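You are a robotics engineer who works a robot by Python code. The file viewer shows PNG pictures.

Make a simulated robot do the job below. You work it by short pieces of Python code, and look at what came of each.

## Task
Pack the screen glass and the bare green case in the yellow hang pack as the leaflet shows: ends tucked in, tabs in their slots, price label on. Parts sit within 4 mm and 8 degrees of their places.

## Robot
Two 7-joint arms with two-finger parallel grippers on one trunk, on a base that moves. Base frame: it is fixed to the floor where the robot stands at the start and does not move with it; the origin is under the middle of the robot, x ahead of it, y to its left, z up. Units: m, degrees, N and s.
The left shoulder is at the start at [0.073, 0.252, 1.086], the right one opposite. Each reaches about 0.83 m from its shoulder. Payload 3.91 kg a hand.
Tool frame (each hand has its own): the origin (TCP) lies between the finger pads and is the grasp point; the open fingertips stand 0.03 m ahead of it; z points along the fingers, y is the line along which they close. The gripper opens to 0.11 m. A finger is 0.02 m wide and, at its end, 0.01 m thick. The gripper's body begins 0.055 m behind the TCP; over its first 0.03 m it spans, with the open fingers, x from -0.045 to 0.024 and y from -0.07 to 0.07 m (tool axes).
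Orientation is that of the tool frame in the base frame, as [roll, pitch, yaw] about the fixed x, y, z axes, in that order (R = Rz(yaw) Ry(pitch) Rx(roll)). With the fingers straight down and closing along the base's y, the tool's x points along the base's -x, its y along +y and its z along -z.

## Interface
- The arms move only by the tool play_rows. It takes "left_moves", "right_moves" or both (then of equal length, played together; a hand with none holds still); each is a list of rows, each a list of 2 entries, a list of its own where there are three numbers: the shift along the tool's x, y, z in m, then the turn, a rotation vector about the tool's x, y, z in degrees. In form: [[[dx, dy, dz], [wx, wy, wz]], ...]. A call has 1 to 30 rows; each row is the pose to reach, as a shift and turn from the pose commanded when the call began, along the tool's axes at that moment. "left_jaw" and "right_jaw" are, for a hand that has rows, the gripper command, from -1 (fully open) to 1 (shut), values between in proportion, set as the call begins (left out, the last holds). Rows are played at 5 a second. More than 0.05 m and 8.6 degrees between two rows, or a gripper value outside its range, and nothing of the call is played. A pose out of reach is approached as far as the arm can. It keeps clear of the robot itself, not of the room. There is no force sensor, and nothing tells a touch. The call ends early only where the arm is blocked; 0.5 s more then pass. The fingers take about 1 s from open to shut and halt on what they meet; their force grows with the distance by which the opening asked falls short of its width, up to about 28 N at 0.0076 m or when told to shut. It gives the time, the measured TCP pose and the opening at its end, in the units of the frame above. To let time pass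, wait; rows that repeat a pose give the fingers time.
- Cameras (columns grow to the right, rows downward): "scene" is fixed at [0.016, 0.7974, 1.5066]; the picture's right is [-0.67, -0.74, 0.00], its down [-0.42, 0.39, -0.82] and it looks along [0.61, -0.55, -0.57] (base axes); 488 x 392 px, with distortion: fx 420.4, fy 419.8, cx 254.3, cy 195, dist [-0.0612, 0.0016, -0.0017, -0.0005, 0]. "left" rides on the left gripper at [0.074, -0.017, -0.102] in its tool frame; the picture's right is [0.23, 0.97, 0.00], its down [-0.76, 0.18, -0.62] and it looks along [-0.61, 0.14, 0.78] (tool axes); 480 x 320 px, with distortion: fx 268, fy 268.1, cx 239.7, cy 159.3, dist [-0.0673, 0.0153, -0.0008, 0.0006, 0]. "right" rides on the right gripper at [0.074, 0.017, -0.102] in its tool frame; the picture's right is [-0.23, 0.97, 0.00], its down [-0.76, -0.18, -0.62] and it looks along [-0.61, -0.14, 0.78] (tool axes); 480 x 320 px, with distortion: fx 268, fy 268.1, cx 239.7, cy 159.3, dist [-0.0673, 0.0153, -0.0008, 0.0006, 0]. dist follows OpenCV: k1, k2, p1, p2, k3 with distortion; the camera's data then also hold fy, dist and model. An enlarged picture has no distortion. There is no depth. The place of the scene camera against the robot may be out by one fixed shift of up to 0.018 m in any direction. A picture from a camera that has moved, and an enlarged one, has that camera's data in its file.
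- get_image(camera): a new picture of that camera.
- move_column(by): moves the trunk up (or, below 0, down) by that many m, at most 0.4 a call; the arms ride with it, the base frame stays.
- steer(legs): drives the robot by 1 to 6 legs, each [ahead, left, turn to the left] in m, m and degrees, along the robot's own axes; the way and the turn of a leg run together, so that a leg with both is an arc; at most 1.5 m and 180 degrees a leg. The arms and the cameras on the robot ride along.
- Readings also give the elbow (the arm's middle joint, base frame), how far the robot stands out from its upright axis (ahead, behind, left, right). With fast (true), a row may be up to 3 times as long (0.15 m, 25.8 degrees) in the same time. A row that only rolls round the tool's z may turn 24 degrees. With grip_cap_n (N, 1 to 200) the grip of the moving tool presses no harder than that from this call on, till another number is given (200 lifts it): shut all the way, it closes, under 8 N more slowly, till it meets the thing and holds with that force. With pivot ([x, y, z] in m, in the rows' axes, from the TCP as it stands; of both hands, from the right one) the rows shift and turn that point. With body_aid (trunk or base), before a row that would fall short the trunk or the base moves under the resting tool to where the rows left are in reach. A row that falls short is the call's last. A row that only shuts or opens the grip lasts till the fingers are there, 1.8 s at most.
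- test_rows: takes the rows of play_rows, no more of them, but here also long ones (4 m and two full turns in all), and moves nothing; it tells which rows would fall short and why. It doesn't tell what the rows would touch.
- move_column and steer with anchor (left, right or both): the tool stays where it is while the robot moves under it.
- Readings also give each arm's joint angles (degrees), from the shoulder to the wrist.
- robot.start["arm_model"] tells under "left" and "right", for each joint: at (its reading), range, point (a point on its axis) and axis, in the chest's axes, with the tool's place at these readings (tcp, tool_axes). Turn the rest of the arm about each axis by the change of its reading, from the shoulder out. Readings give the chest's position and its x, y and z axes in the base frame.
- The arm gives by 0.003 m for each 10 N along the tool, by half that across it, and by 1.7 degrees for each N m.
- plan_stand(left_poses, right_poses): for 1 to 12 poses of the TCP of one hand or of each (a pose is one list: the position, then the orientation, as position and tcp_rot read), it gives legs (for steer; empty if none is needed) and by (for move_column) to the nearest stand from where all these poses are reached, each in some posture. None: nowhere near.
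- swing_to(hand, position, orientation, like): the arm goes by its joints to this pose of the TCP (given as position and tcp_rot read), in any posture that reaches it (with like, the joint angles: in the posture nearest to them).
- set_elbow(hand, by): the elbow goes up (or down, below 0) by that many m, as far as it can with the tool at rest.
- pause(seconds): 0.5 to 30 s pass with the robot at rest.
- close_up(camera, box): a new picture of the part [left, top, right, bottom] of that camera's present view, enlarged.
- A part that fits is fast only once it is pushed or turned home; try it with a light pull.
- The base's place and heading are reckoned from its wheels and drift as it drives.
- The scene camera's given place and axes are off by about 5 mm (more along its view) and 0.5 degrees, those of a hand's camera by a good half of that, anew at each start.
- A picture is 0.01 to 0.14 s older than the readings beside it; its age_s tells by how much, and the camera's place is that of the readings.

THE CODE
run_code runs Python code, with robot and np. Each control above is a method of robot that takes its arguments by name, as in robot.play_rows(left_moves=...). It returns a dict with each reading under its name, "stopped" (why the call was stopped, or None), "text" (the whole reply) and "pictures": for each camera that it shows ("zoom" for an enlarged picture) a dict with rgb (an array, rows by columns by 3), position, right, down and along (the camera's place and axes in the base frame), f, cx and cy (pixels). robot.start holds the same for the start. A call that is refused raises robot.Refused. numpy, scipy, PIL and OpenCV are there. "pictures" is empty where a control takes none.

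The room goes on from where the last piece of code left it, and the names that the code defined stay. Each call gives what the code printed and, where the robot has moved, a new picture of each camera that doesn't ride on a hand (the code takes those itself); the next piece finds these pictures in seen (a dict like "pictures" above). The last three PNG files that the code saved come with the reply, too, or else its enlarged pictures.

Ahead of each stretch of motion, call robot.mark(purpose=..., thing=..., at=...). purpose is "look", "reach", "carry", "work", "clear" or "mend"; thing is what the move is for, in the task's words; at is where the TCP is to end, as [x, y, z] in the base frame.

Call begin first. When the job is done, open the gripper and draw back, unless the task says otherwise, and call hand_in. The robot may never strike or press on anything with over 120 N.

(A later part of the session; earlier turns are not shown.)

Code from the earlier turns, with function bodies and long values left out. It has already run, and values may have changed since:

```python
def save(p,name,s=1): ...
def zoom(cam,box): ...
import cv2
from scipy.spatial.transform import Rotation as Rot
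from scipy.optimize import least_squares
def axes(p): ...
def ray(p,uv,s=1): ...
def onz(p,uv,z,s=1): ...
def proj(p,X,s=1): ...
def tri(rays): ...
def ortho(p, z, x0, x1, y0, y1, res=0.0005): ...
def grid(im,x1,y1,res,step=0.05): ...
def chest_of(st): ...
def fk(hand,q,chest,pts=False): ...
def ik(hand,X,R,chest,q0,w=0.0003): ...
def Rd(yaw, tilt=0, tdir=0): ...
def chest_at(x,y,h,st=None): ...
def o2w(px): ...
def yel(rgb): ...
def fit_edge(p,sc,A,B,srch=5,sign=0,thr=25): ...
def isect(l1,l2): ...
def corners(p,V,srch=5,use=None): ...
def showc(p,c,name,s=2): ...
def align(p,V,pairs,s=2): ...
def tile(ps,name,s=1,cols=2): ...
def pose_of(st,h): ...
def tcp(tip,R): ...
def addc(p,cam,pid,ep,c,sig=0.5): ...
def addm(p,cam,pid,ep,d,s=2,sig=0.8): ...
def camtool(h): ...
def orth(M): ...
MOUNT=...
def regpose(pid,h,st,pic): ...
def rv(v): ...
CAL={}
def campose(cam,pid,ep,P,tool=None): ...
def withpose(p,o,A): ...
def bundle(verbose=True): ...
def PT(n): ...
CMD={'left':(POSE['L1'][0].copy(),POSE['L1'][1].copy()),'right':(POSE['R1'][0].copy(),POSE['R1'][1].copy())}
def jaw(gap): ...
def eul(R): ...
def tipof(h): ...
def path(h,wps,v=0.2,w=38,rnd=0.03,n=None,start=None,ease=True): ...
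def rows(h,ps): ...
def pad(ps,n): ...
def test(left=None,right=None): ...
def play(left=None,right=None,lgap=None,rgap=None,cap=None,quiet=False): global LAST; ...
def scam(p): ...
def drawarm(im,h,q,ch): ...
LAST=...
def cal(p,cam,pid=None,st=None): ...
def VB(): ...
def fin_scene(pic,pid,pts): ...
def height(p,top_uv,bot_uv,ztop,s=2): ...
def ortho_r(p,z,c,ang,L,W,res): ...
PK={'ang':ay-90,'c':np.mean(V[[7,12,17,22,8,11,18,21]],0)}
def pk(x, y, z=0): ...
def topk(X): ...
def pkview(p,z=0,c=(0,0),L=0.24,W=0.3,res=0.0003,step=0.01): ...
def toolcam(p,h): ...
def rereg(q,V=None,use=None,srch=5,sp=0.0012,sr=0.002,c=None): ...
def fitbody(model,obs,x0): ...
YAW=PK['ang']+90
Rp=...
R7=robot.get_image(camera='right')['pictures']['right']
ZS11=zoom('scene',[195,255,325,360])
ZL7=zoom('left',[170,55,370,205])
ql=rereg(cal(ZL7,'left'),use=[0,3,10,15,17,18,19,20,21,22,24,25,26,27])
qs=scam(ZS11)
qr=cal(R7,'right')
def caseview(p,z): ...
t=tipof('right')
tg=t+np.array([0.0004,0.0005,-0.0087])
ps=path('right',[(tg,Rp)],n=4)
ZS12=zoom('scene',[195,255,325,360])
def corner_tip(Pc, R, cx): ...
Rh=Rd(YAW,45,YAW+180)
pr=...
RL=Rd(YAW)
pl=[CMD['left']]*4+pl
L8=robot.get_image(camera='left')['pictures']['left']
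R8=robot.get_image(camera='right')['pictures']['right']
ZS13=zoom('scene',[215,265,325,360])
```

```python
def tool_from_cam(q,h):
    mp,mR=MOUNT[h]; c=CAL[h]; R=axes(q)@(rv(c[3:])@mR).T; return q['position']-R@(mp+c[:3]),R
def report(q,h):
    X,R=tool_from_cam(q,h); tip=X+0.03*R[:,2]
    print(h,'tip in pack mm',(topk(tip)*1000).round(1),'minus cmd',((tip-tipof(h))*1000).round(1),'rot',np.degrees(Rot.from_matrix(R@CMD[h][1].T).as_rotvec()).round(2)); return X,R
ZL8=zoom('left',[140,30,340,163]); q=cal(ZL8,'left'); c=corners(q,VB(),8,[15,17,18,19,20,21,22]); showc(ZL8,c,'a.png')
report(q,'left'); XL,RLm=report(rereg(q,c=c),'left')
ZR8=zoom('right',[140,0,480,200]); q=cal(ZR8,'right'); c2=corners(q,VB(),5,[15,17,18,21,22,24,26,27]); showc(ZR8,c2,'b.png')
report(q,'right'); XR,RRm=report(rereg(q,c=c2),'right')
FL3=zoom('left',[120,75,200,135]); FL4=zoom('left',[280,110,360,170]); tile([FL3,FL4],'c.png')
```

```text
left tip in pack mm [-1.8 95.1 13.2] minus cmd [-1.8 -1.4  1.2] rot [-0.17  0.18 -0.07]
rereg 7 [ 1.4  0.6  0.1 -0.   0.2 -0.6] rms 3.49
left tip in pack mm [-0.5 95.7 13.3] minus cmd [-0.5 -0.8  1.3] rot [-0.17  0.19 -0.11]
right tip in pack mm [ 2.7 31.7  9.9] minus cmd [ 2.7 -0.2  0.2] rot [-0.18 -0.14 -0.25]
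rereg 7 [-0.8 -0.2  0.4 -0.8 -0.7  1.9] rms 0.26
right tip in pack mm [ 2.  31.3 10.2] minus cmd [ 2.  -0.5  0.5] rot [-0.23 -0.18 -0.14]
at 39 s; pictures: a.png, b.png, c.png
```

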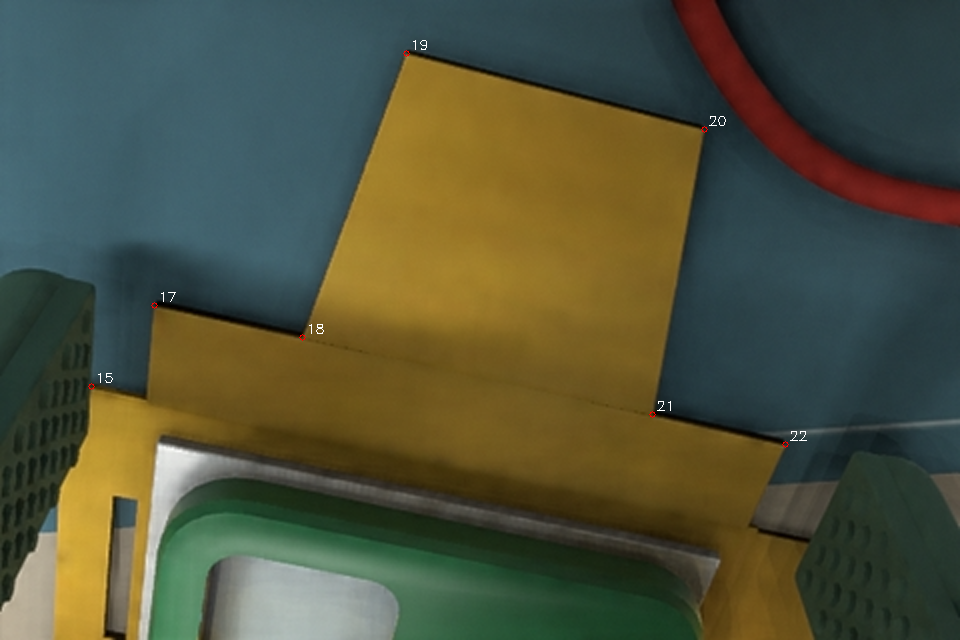

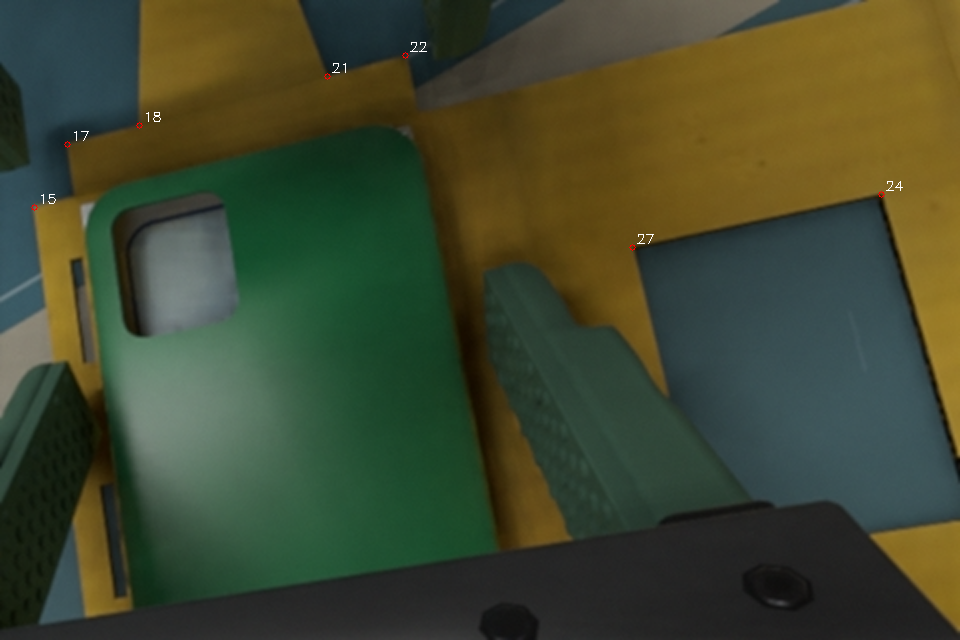

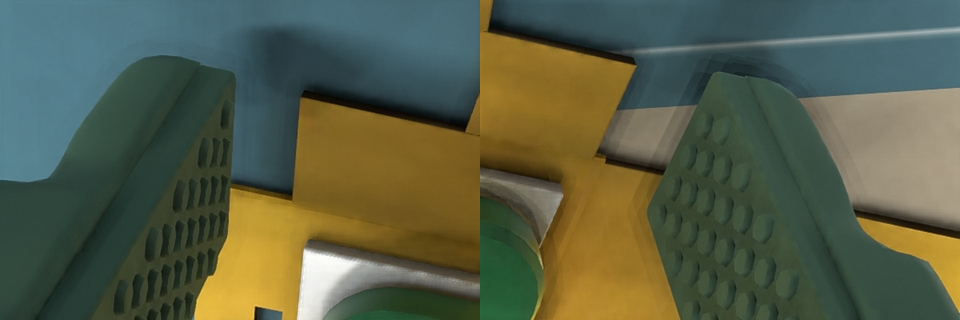

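```python
c.pop(15,None); q=rereg(cal(ZL8,'left'),c=c,sp=0.002); XL,RLm=report(q,'left')
qq=withpose(FL3,q['position'],axes(q))
sc=FL3['rgb'].astype(float).mean(2); print(sc[88:118,350].round(0))
# thickness: outer edge plane y=97.2mm
for v in (100,101,102,103,104,105,106,107,108,109):
    o,d=ray(qq,(350,v)); oo=topk(o); dd=topk(o+d)-oo; t=(0.0972-oo[1])/dd[1]; print(v,round((oo+dd*t)[2]*1000,2),end='; ')
print()
qt=toolcam(FL3,'left'); print([onz(qt,u,0.0295) for u in ((236,73),(229,231))]); qt=toolcam(FL4,'left'); print([onz(qt,u,0.0295) for u in ((233,71),(166,211))])
```

```text
rereg 6 [ 1.4  0.6 -0.  -0.4  0.6  0.4] rms 0.29
left tip in pack mm [-0.4 95.6 13.2] minus cmd [-0.5 -0.9  1.2] rot [-0.19  0.21 -0.05]
[56. 52. 48. 43. 38. 33. 29. 25. 24. 20. 18. 16.  7.  7.  9. 11. 12. 13. 12. 31. 80. 86. 89. 90. 93. 95. 95. 96. 95. 95.]
100 -1.73; 101 -1.49; 102 -1.25; 103 -1.02; 104 -0.78; 105 -0.54; 106 -0.3; 107 -0.07; 108 0.17; 109 0.4; 
[array([ 0.0096, -0.0451,  0.0295]), array([-0.0088, -0.0449,  0.0295])]
[array([0.0097, 0.0448, 0.0295]), array([-0.0095,  0.045 ,  0.0295])]
at 39 s; pictures: none, as the robot has not moved
```

```python
CMD['left']=(XL,RLm); CMD['right']=(XR,RRm)
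pr=path('right',[(corner_tip(pk(0,0.025,0.002),Rh,-0.0095),Rh),(corner_tip(pk(0,0.025,-0.002),Rh,-0.0095),Rh)],n=5,rnd=0.001)
pl=path('left',[(pk(0,0.0965,0.005),RL),(pk(0,0.0965,-0.0024),RL)],n=5,rnd=0.002)
robot.mark(purpose='reach',thing='hang pack, left end wall',at=pl[-1][0].tolist())
play(left=pl,right=pr)
ZL9=zoom('left',[140,50,340,183]); q=cal(ZL9,'left'); c=corners(q,VB(),8,[17,18,19,20,21,22]); showc(ZL9,c,'a.png'); report(rereg(q,c=c,sp=0.002),'left')
ZR9=zoom('right',[140,0,480,200]); q=cal(ZR9,'right'); c2=corners(q,VB(),5,[15,17,18,21,22,24,26,27]); showc(ZR9,c2,'b.png'); report(rereg(q,c=c2,sp=0.002),'right')
save(zoom('scene',[225,305,285,360]),'c.png',2)
```

```text
left t 39.9 tip [0.4053 0.5127 0.8591] err mm [0.6 2.  0.6] deg [0.   0.   0.02] gap 0.089 q [107.4, 39.5, -75.6, 108.8, -97.7, 98.9, 140.3]
right t 39.9 tip [0.4016 0.4471 0.8696] err mm [-0.9  0.9  3.7] deg [ 0.6  -0.09 -0.35] gap 0.0847 q [109.8, 21.7, -90.6, 110.8, -117.2, 46.2, 23.4]
rereg 6 [-0.3  0.1  0.1 -0.5  0.3 -0.4] rms 0.27
left tip in pack mm [-0.5 97.7 -0.9] minus cmd [-0.4  1.2  1.5] rot [ 0.05  0.   -0.05]
rereg 7 [ 0.6  0.2  0.1 -0.9 -1.4  2.5] rms 0.275
right tip in pack mm [-0.1 32.   8.1] minus cmd [-0.1  0.3  3.4] rot [ 0.52 -0.08 -0.14]
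at 40 s; pictures: scene, a.png, b.png, c.png
```

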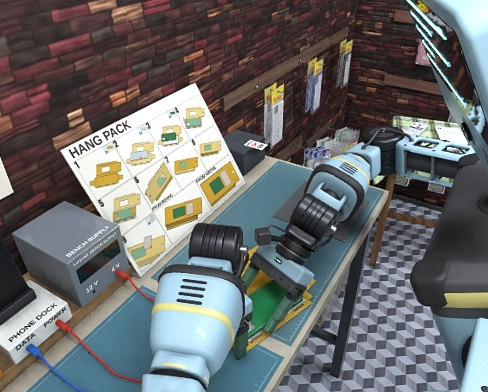

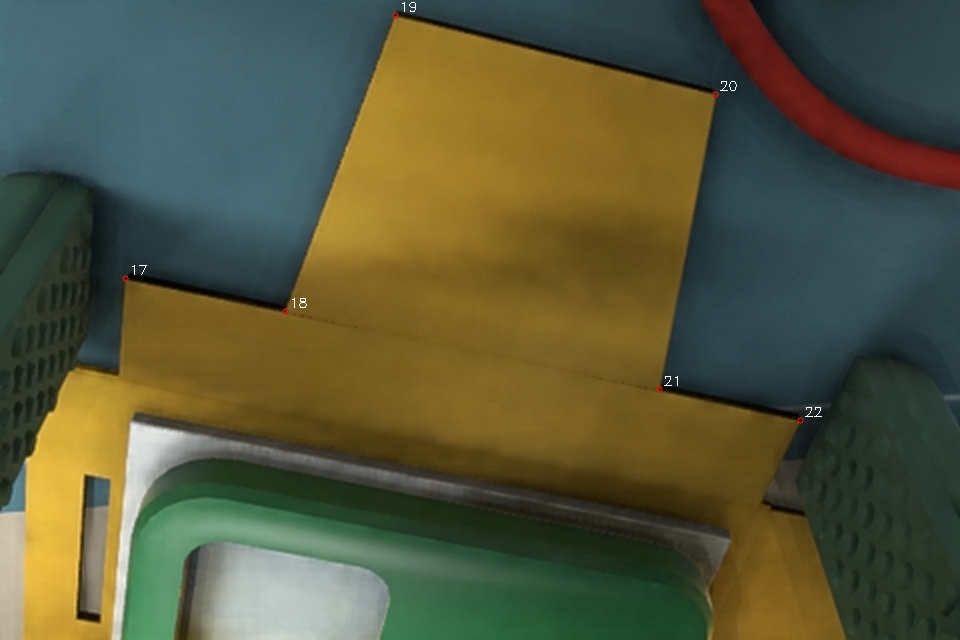

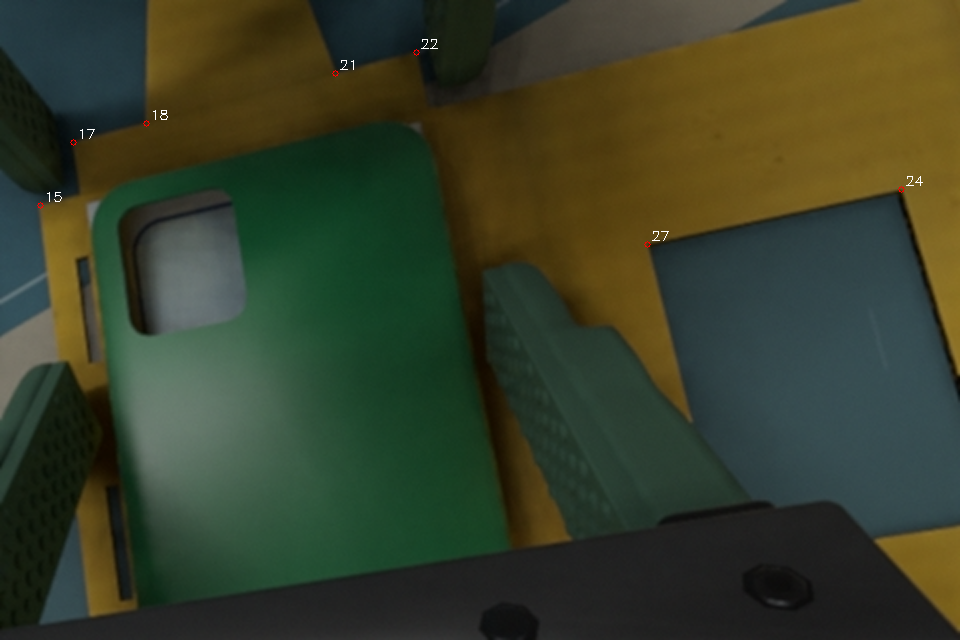

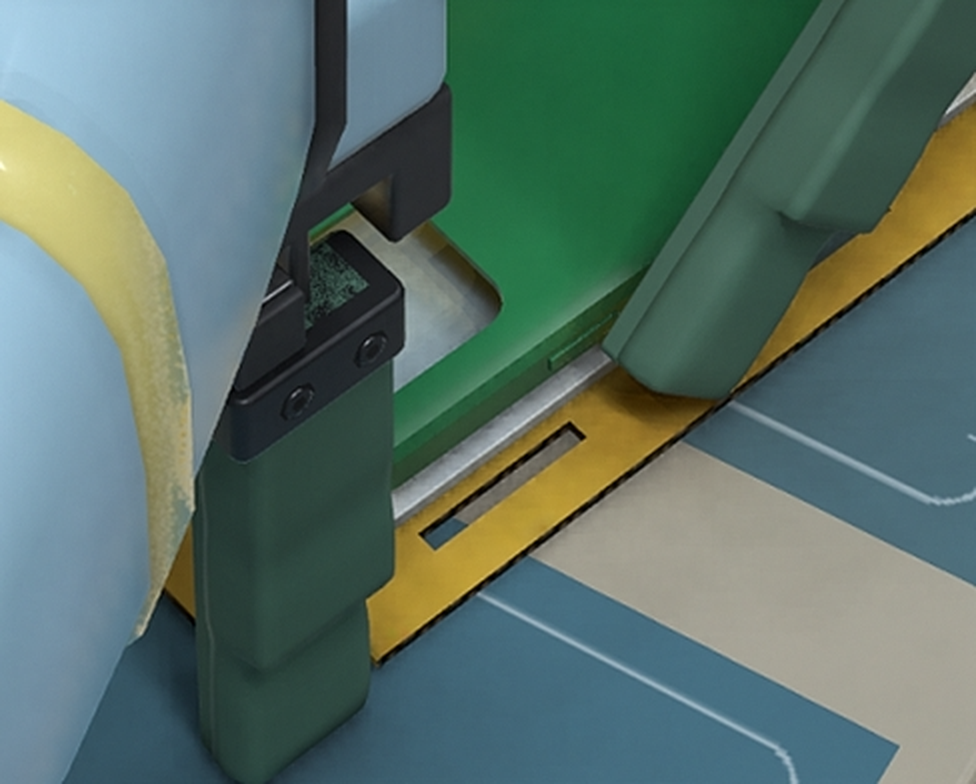

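```python
X,R=CMD['left']
robot.mark(purpose='reach',thing='hang pack, left end wall',at=X.tolist())
r=play(left=[(X+np.array([0.0003,0,0.0004]),R)],lgap=0.0,cap=7)
ZL10=zoom('left',[140,50,340,183]); q=cal(ZL10,'left'); c=corners(q,VB(),8,[18,19,20,21]); showc(ZL10,c,'a.png'); XL,RLm=report(rereg(q,c=c,sp=0.002),'left')
```

```text
left t 40.9 tip [0.4052 0.5126 0.8591] err mm [0.2 2.  0.2] deg [-0.1   0.   -0.08] gap 0.0821 q [107.4, 39.5, -75.6, 108.7, -97.6, 98.9, 140.2]
rereg 4 [ 0.6  0.   0.3 -0.1 -0.2 -3.1] rms 0.27
left tip in pack mm [ 0.2 97.7 -0.7] minus cmd [-0.1  1.2  1.3] rot [ 0.01 -0.   -0.27]
at 41 s; pictures: scene, a.png
```

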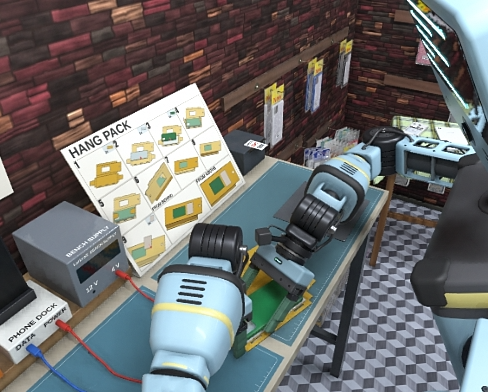

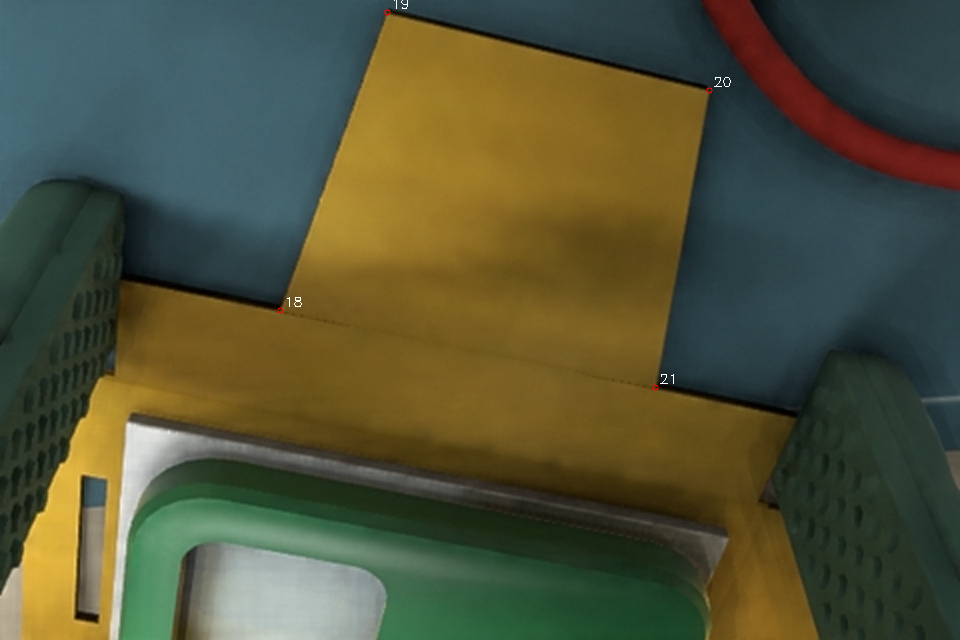

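```python
def dv(x,y,z): return pk(x,y,z)-pk(0,0,0)
XL0=CMD['left'][0].copy(); RL0=CMD['left'][1]
def arcL(th,r=0.013,r0=0.013):
    a=np.radians(th); return (XL0+dv(0,r*np.cos(a)-r0,r*np.sin(a)+0.001*min(1,th/8)),RL0)
pl=[arcL(t) for t in (5,13,24,35,45)]
robot.mark(purpose='work',thing='hang pack, left end wall',at=pl[-1][0].tolist())
r=play(left=pl)
ZL11=zoom('left',[120,40,360,200]); save(ZL11,'a.png',2)
ZR11=zoom('right',[110,0,350,160]); save(ZR11,'b.png',2)
```

```text
left t 42.9 tip [0.4045 0.5073 0.8671] err mm [-0.5  0.2 -2. ] deg [ 0.39 -0.21 -0.08] gap 0.0621 q [108.1, 38.9, -75.2, 109.2, -97.1, 99.8, 141.2]
at 45 s; pictures: scene, a.png, b.png
```

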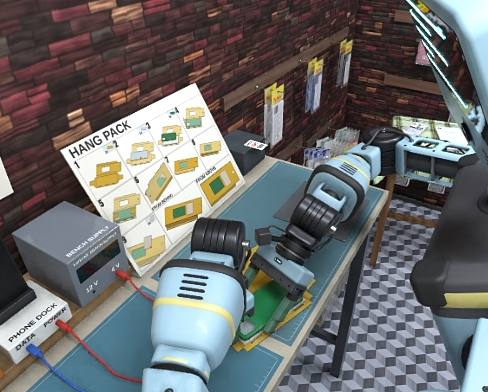

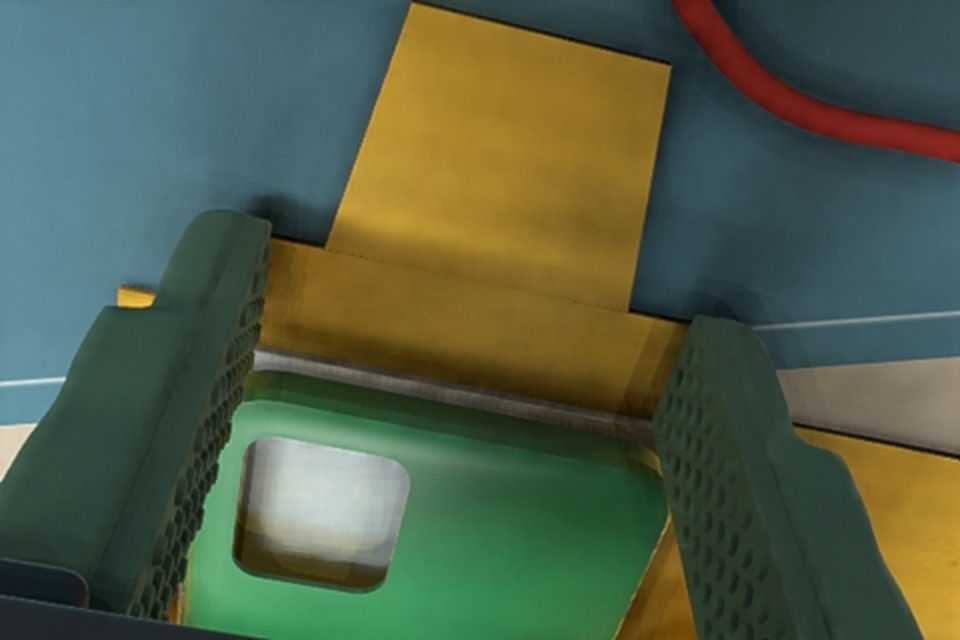

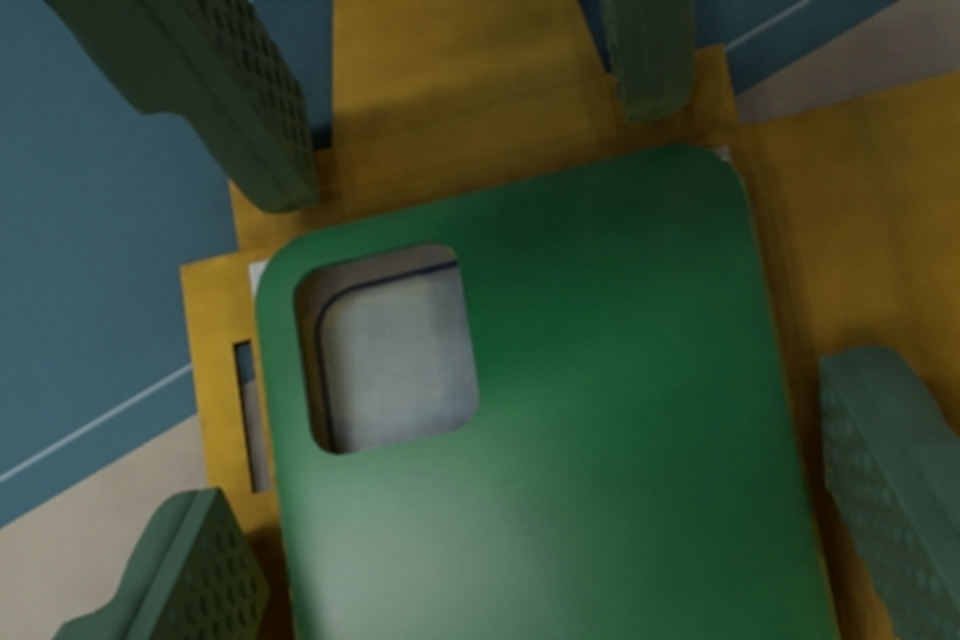

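```python
ZL12=zoom('left',[120,30,360,190]); save(ZL12,'a.png',2)
ZR12=zoom('right',[110,0,350,160]); save(ZR12,'b.png',2)
save(zoom('scene',[205,300,285,365]),'c.png',2)
```

```text
at 47 s; pictures: a.png, b.png, c.png
```

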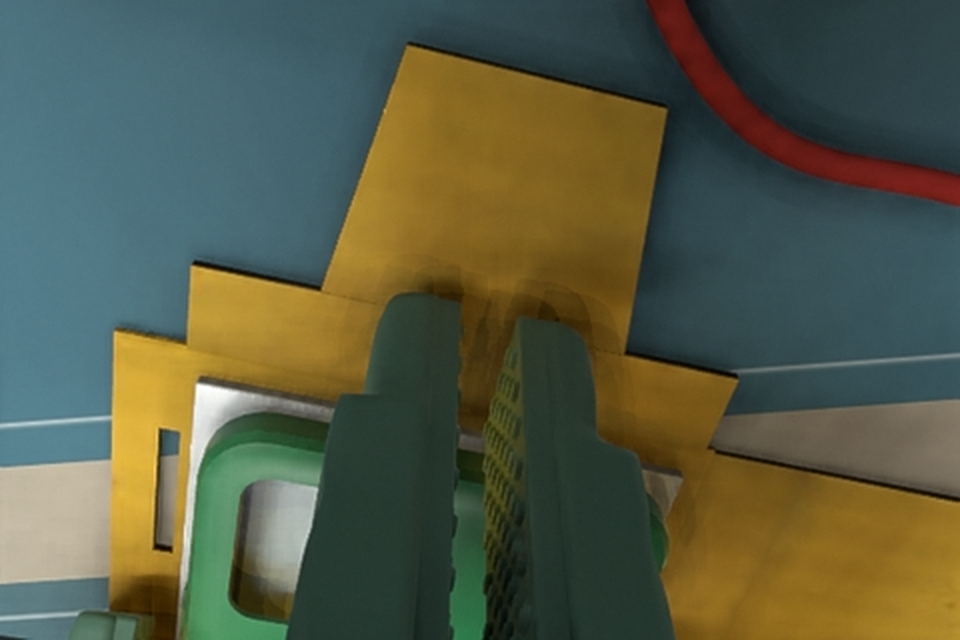

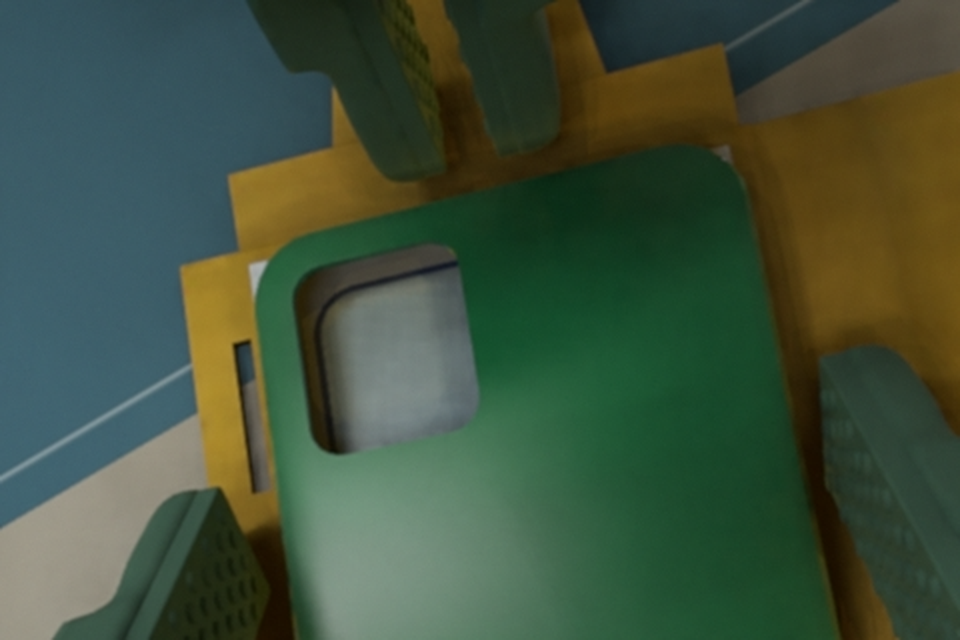

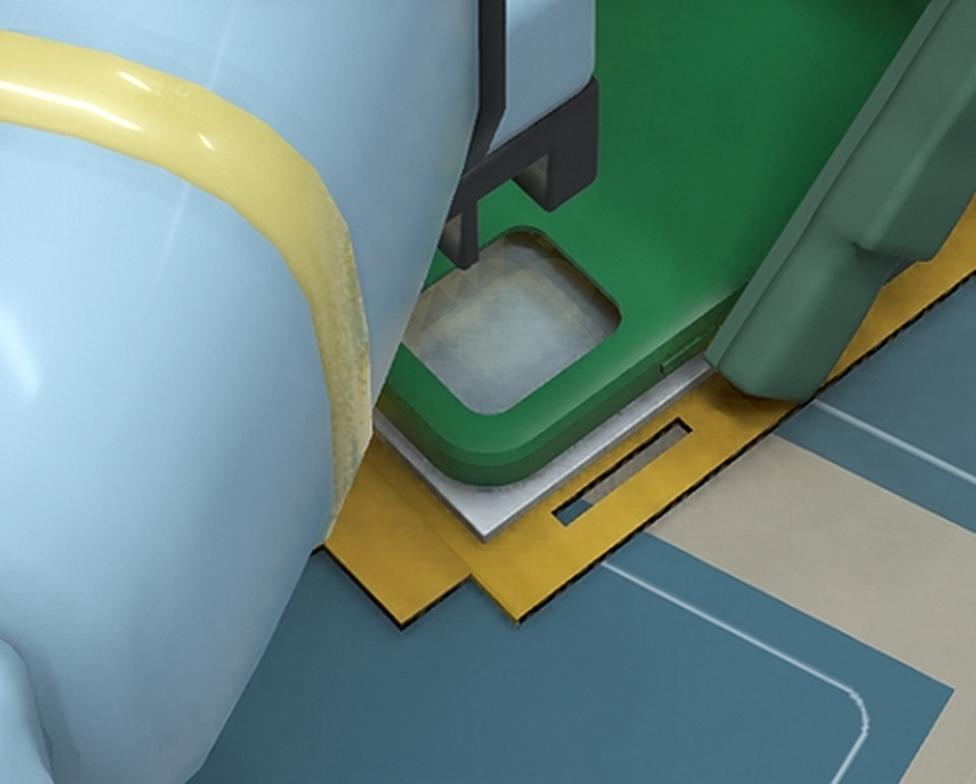

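```python
q=cal(ZL12,'left'); c=corners(q,VB(),8,[15,17,18,19,20,21,22]); showc(ZL12,c,'a.png'); XL,RLm=report(rereg(q,c=c,sp=0.002),'left'); print(topk(tipof('left'))*1000)
FL5=zoom('left',[200,85,280,138]); save(FL5,'b.png',2)
FR5=zoom('right',[185,0,265,53]); save(FR5,'c.png',2)
```

```text
rereg 7 [ 1.6  0.8 -0.2 -0.7 -0.1 -1.7] rms 0.63
left tip in pack mm [ 0.7 93.9  6.7] minus cmd [ 0.5  1.2 -1.4] rot [ 0.25 -0.34 -0.16]
[ 0.2998 92.7035  8.1924]
at 47 s; pictures: a.png, b.png, c.png
```

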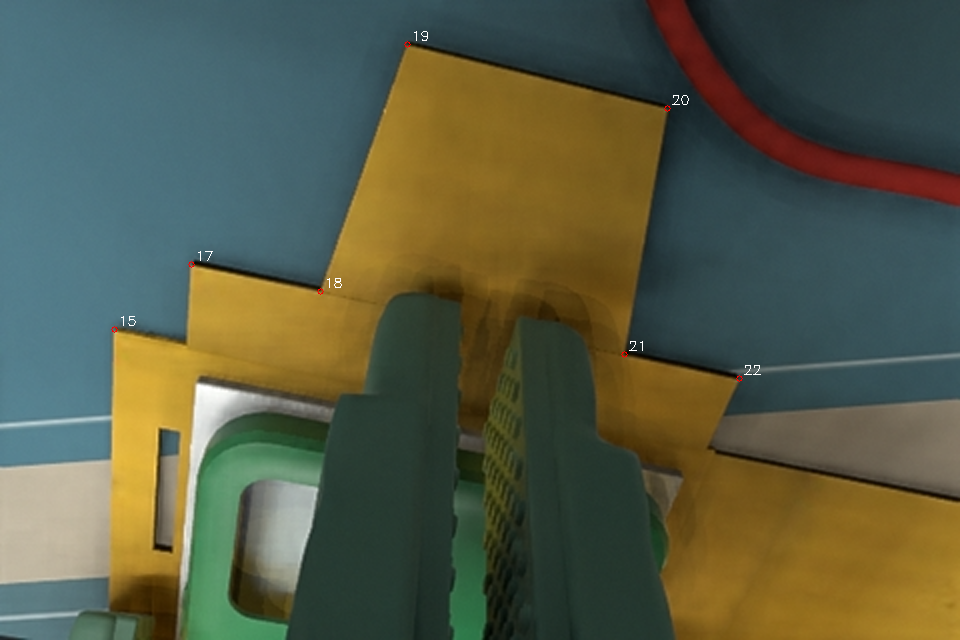

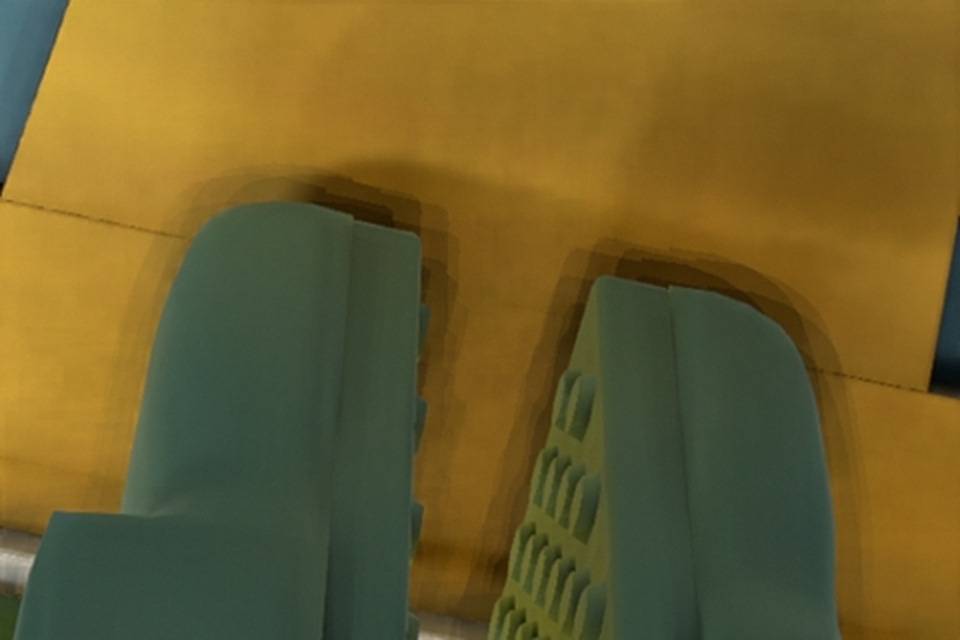

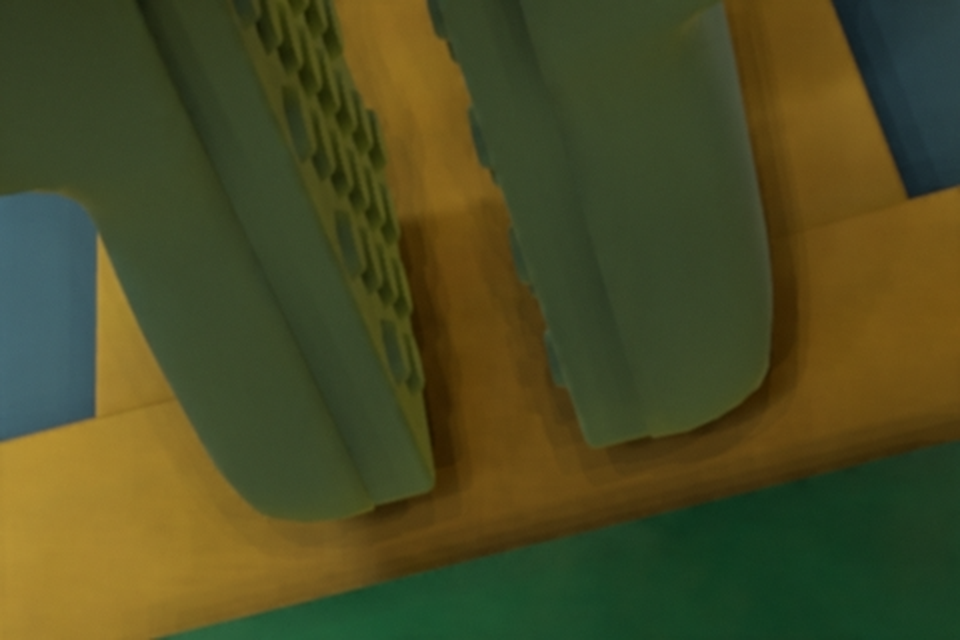

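```python
ZL13=zoom('left',[110,30,460,230]); save(ZL13,'a.png',2)
VP=np.array([topk(v) for v in VB()])
def fold(a1L=0,a2L=0,a1R=0,a2R=0,b1=0,b2=0,b3=0,hz=-0.0009,pts=None,part=None):
    """panel transforms in the pack frame -> dict name:(R,t)"""
    def hinge(p,ax,a):
        R=rv(np.array(ax)*np.radians(a)); p=np.array(p); return R,p-R@p
    def mul(A,B): return A[0]@B[0],A[0]@B[1]+A[1]
    Tf={'base':(np.eye(3),np.zeros(3))}
    Tf['wL']=hinge([0,.0832,hz],[1,0,0],a1L); Tf['tL']=mul(Tf['wL'],hinge([0,.0972,hz],[1,0,0],a2L))
    Tf['wR']=hinge([0,-.0832,hz],[-1,0,0],a1R); Tf['tR']=mul(Tf['wR'],hinge([0,-.0972,hz],[-1,0,0],a2R))
    Tf['back']=hinge([.043,0,hz],[0,-1,0],b1); Tf['lid']=mul(Tf['back'],hinge([.0595,0,hz],[0,-1,0],b2)); Tf['flap']=mul(Tf['lid'],hinge([.1458,0,hz],[0,-1,0],b3))
    return Tf
PART={0:'flap',1:'flap',14:'base',15:'base',7:'wR',8:'wR',11:'wR',12:'wR',9:'tR',10:'tR',17:'wL',18:'wL',21:'wL',22:'wL',19:'tL',20:'tL'}
for i in (2,3,4,24,25,26,27,28,29,30,31): PART[i]='lid'
def vert(i,Tf): R,t=Tf[PART[i]]; return pk(*(R@VP[i]+t))
q=cal(ZL13,'left'); c13=corners(q,VB(),5,[0,15,17,18,19,20,21,22,27,24]); print(c13.keys())
qR=cal(ZR12,'right'); cR12=corners(qR,VB(),7,[15,17,18,21,22]); print(cR12.keys())
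qS=scam(zoom('scene',[205,300,285,365])); cS12=corners(qS,VB(),5,[15,17]); 
for i in cS12: print(i,(topk(onz(qS,cS12[i],PK['c'][2]))-VP[i])*1000)
def f(x):
    Tf=fold(x[6],x[7]); qq=withpose(q,q['position']+x[:3],rv(x[3:6])@axes(q))
    return np.r_[x[:3]/.002,x[3:6]/.002,np.concatenate([(proj(qq,vert(i,Tf))[0]-c13[i])/0.3 for i in c13])]
s=least_squares(f,np.zeros(8),x_scale=[.001]*6+[1,1]); print(s.x,s.fun.round(1))
```

```text
dict_keys([0, 15, 17, 18, 19, 20, 21, 22, 24, 27])
dict_keys([15, 17, 22])
15 [-0.7522 -0.1703 -0.    ]
17 [-0.5481 -0.4728 -0.    ]
[ 0.0017  0.0003  0.0003  0.0002  0.0014 -0.0045  1.3055  0.6655] [ 0.9  0.2  0.1  0.1  0.7 -2.3 -1.1  0.4 -0.5  0.7 -0.1 -0.6 -0.2 -0.3  0.3 -0.5  1.3  0.1 -0.   0.3 -0.9  0.6  0.7 -0.2  0.3 -0.4]
at 47 s; pictures: a.png
```

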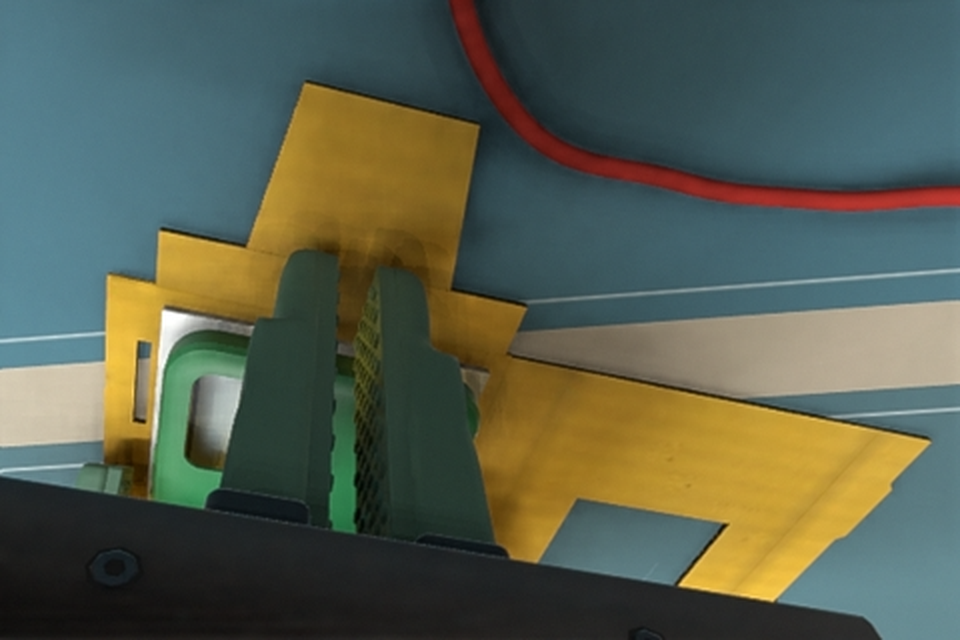

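```python
qq=withpose(q,q['position']+s.x[:3],rv(s.x[3:6])@axes(q))
print('cable',[(topk(onz(qq,u,PK['c'][2],2))*1000).round(0) for u in ((485,85),(520,140),(560,168),(620,180))])
XL,RLm=report(qq,'left')
pl=path('left',[(pk(0,0.107,0.009),RL),(pk(0,0.111,0.007),RL),(pk(0,0.111,0.003),RL)],n=6,rnd=0.003)
robot.mark(purpose='mend',thing='hang pack, left end',at=tcp(pk(0,0.111,-0.002),RL).tolist())
r=play(left=pl,lgap=0.055,cap=14)
if r['left_finger_gap']>0.05:
    r=play(left=path('left',[(pk(0,0.111,-0.0048),RL)],n=3))
ZL14=zoom('left',[120,60,360,220]); q=cal(ZL14,'left'); c=corners(q,VB(),7,[15,17,18,19,20,21,22]); showc(ZL14,c,'a.png'); XL,RLm=report(rereg(q,c=c,sp=0.002),'left')
```

```text
cable [array([ 16., 140.,   0.]), array([ 26., 132.,   0.]), array([ 36., 129.,   0.]), array([ 49., 129.,   0.])]
left tip in pack mm [ 0.4 93.5  7.1] minus cmd [ 0.2  0.8 -1.1] rot [ 0.3  -0.26 -0.32]
left t 48.1 tip [0.4051 0.5264 0.8632] err mm [-0.4  1.  -0.7] deg [ 0.29 -0.31 -0.18] gap 0.0545 q [107.4, 41.3, -74.9, 108.7, -97.6, 99.1, 138.2]
left t 49.0 tip [0.4044 0.5262 0.8602] err mm [-1.   0.8  4.1] deg [ 0.4  -0.12 -0.18] gap 0.0547 q [108.3, 41.3, -76.6, 108.4, -97.2, 98.0, 138.2]
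rereg 3 [ 1.6  1.1 -0.4 -0.2  0.   0. ] rms 0.385
left tip in pack mm [  0.  112.5  -0.8] minus cmd [0.1 1.5 4. ] rot [ 0.34 -0.12 -0.11]
at 49 s; pictures: scene, a.png
```

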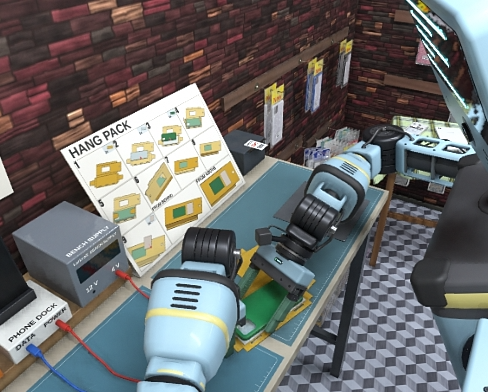

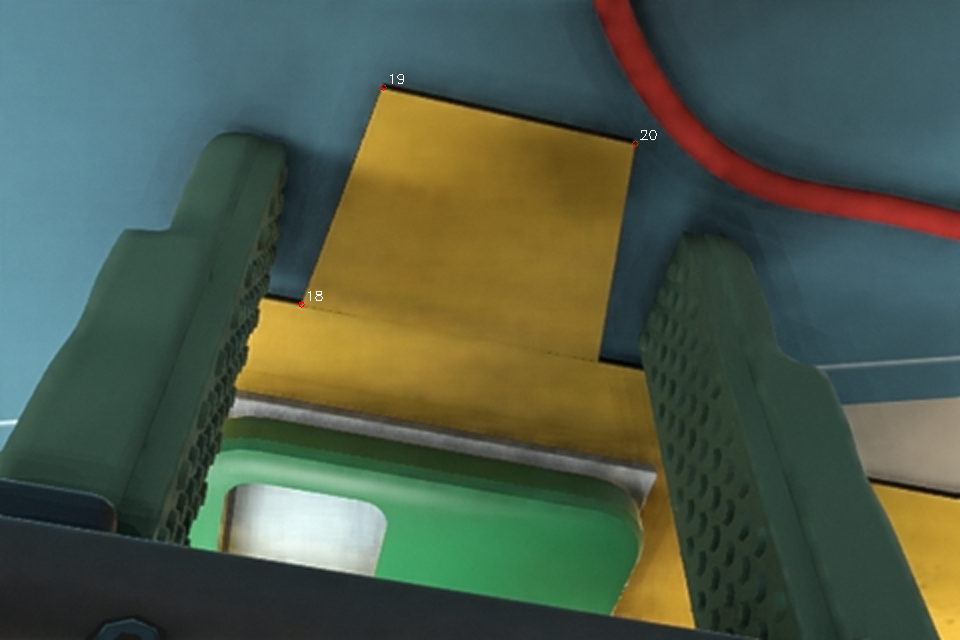

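```python
robot.mark(purpose='reach',thing='hang pack, left end',at=tcp(pk(0,0.111,-0.002),RL).tolist())
r=play(left=[(tcp(pk(0,0.111,-0.003),RL),RL)]*2,lgap=0.0,cap=14)
print(r['left_finger_gap'])
def arcL(th,r=0.0193,r0=0.0193):
    a=np.radians(th); return (tcp(pk(0,0.1113+r*np.cos(a)-r0,0.0003+r*np.sin(a)),RL),RL)
if 0.040<r['left_finger_gap']<0.047:
    pl=[arcL(t) for t in (2,10,20,31,42,52,60)]
    robot.mark(purpose='work',thing='hang pack, left end',at=pl[-1][0].tolist())
    r=play(left=pl)
ZL15=zoom('left',[120,40,360,200]); save(ZL15,'a.png',2)
ZR15=zoom('right',[110,0,350,160]); save(ZR15,'b.png',2)
```

```text
left t 49.7 tip [0.406  0.5267 0.8608] err mm [0.7 1.4 2.9] deg [ 0.2  -0.01  0.12] gap 0.0434 q [108.3, 41.3, -76.5, 108.2, -97.1, 98.0, 138.3]
0.0434
left t 52.3 tip [0.4044 0.5164 0.8768] err mm [-0.6  0.3 -1.1] deg [ 0.3  -0.11  0.02] gap 0.0009 q [109.7, 40.1, -75.6, 108.7, -95.7, 99.8, 140.0]
at 52 s; pictures: scene, a.png, b.png
```

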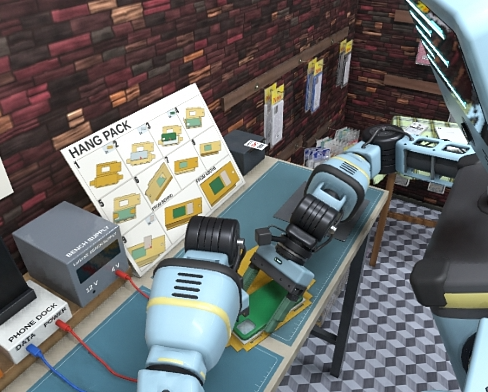

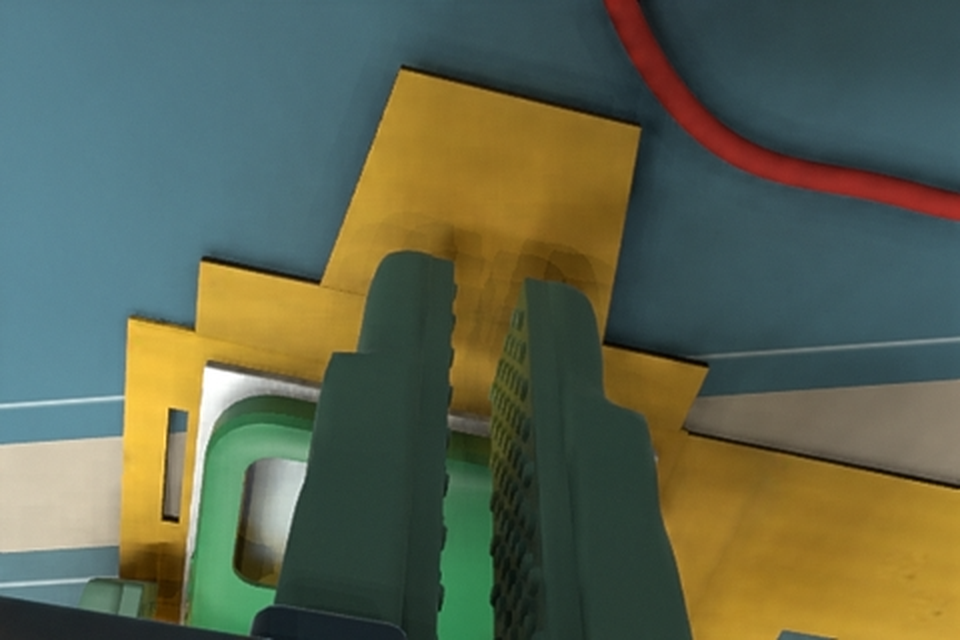

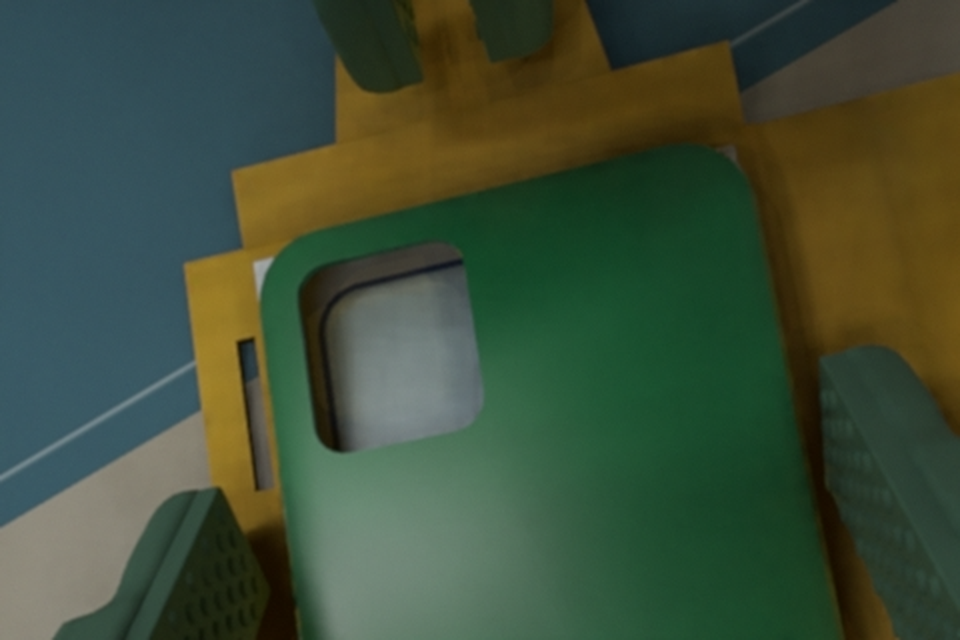

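```python
ZL16=zoom('left',[110,30,460,230]); save(ZL16,'a.png',2)
q=cal(ZL16,'left'); c13=corners(q,VB(),7,[0,15,17,18,19,20,21,22,27,24]); print(c13.keys())
def f(x):
    Tf=fold(x[6],x[7]); qq=withpose(q,q['position']+x[:3],rv(x[3:6])@axes(q))
    return np.r_[x[:3]/.002,x[3:6]/.002,np.concatenate([(proj(qq,vert(i,Tf))[0]-c13[i])/0.3 for i in c13])]
s=least_squares(f,np.zeros(8),x_scale=[.001]*6+[1,1]); print(s.x,s.fun.round(1))
FL5=zoom('left',[200,85,280,138]); save(FL5,'b.png',2); print(FL5['age_s'])
save(zoom('scene',[205,300,285,365]),'c.png',2)
print(LAST['text'])
```

```text
dict_keys([0, 15, 17, 18, 19, 20, 21, 22, 24, 27])
[ 0.0008  0.001  -0.0009  0.0006  0.0001  0.0007  2.9471 -0.2574] [ 0.4  0.5 -0.4  0.3  0.1  0.4 -0.3  0.5  0.   0.5  0.1 -0.4 -0.4 -0.1  0.3 -0.1  0.8  0.  -0.4  0.6 -1.4  0.1  0.9 -0.6  0.5 -0.6]
0.116
time: 52.3
left_position: [0.4043, 0.5162, 0.9068]
left_tcp_rot: [179.9, -0.3, 87.9]
left_finger_gap: 0.0009
left_joint angles: [109.7, 40.1, -75.6, 108.7, -95.7, 99.8, 140.0]
left_elbow: [0.1941, 0.7391, 1.0493]
right_position: [0.4, 0.4253, 0.8901]
right_tcp_rot: [-180.0, -45.7, 87.7]
right_finger_gap: 0.0846
right_joint angles: [110.6, 21.7, -91.4, 110.9, -117.1, 45.4, 24.0]
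right_elbow: [0.4452, -0.0157, 1.0341]
left joints allow a turn about the tool's z of: [310.0, -30.0]
trunk travel left (down, up): [-0.354, 0.16]
robot x, y, heading: [-0.0205, 0.2185, 15.0]
stands out: [0.548, 0.305, 0.514, 0.403]
chest position: [0.0325, 0.2343, 1.1008]
chest axes: [[0.833, 0.2237, -0.506], [-0.2593, 0.9658, 0.0001], [0.4887, 0.1311, 0.8626]]
at 52 s; pictures: a.png, b.png, c.png
```

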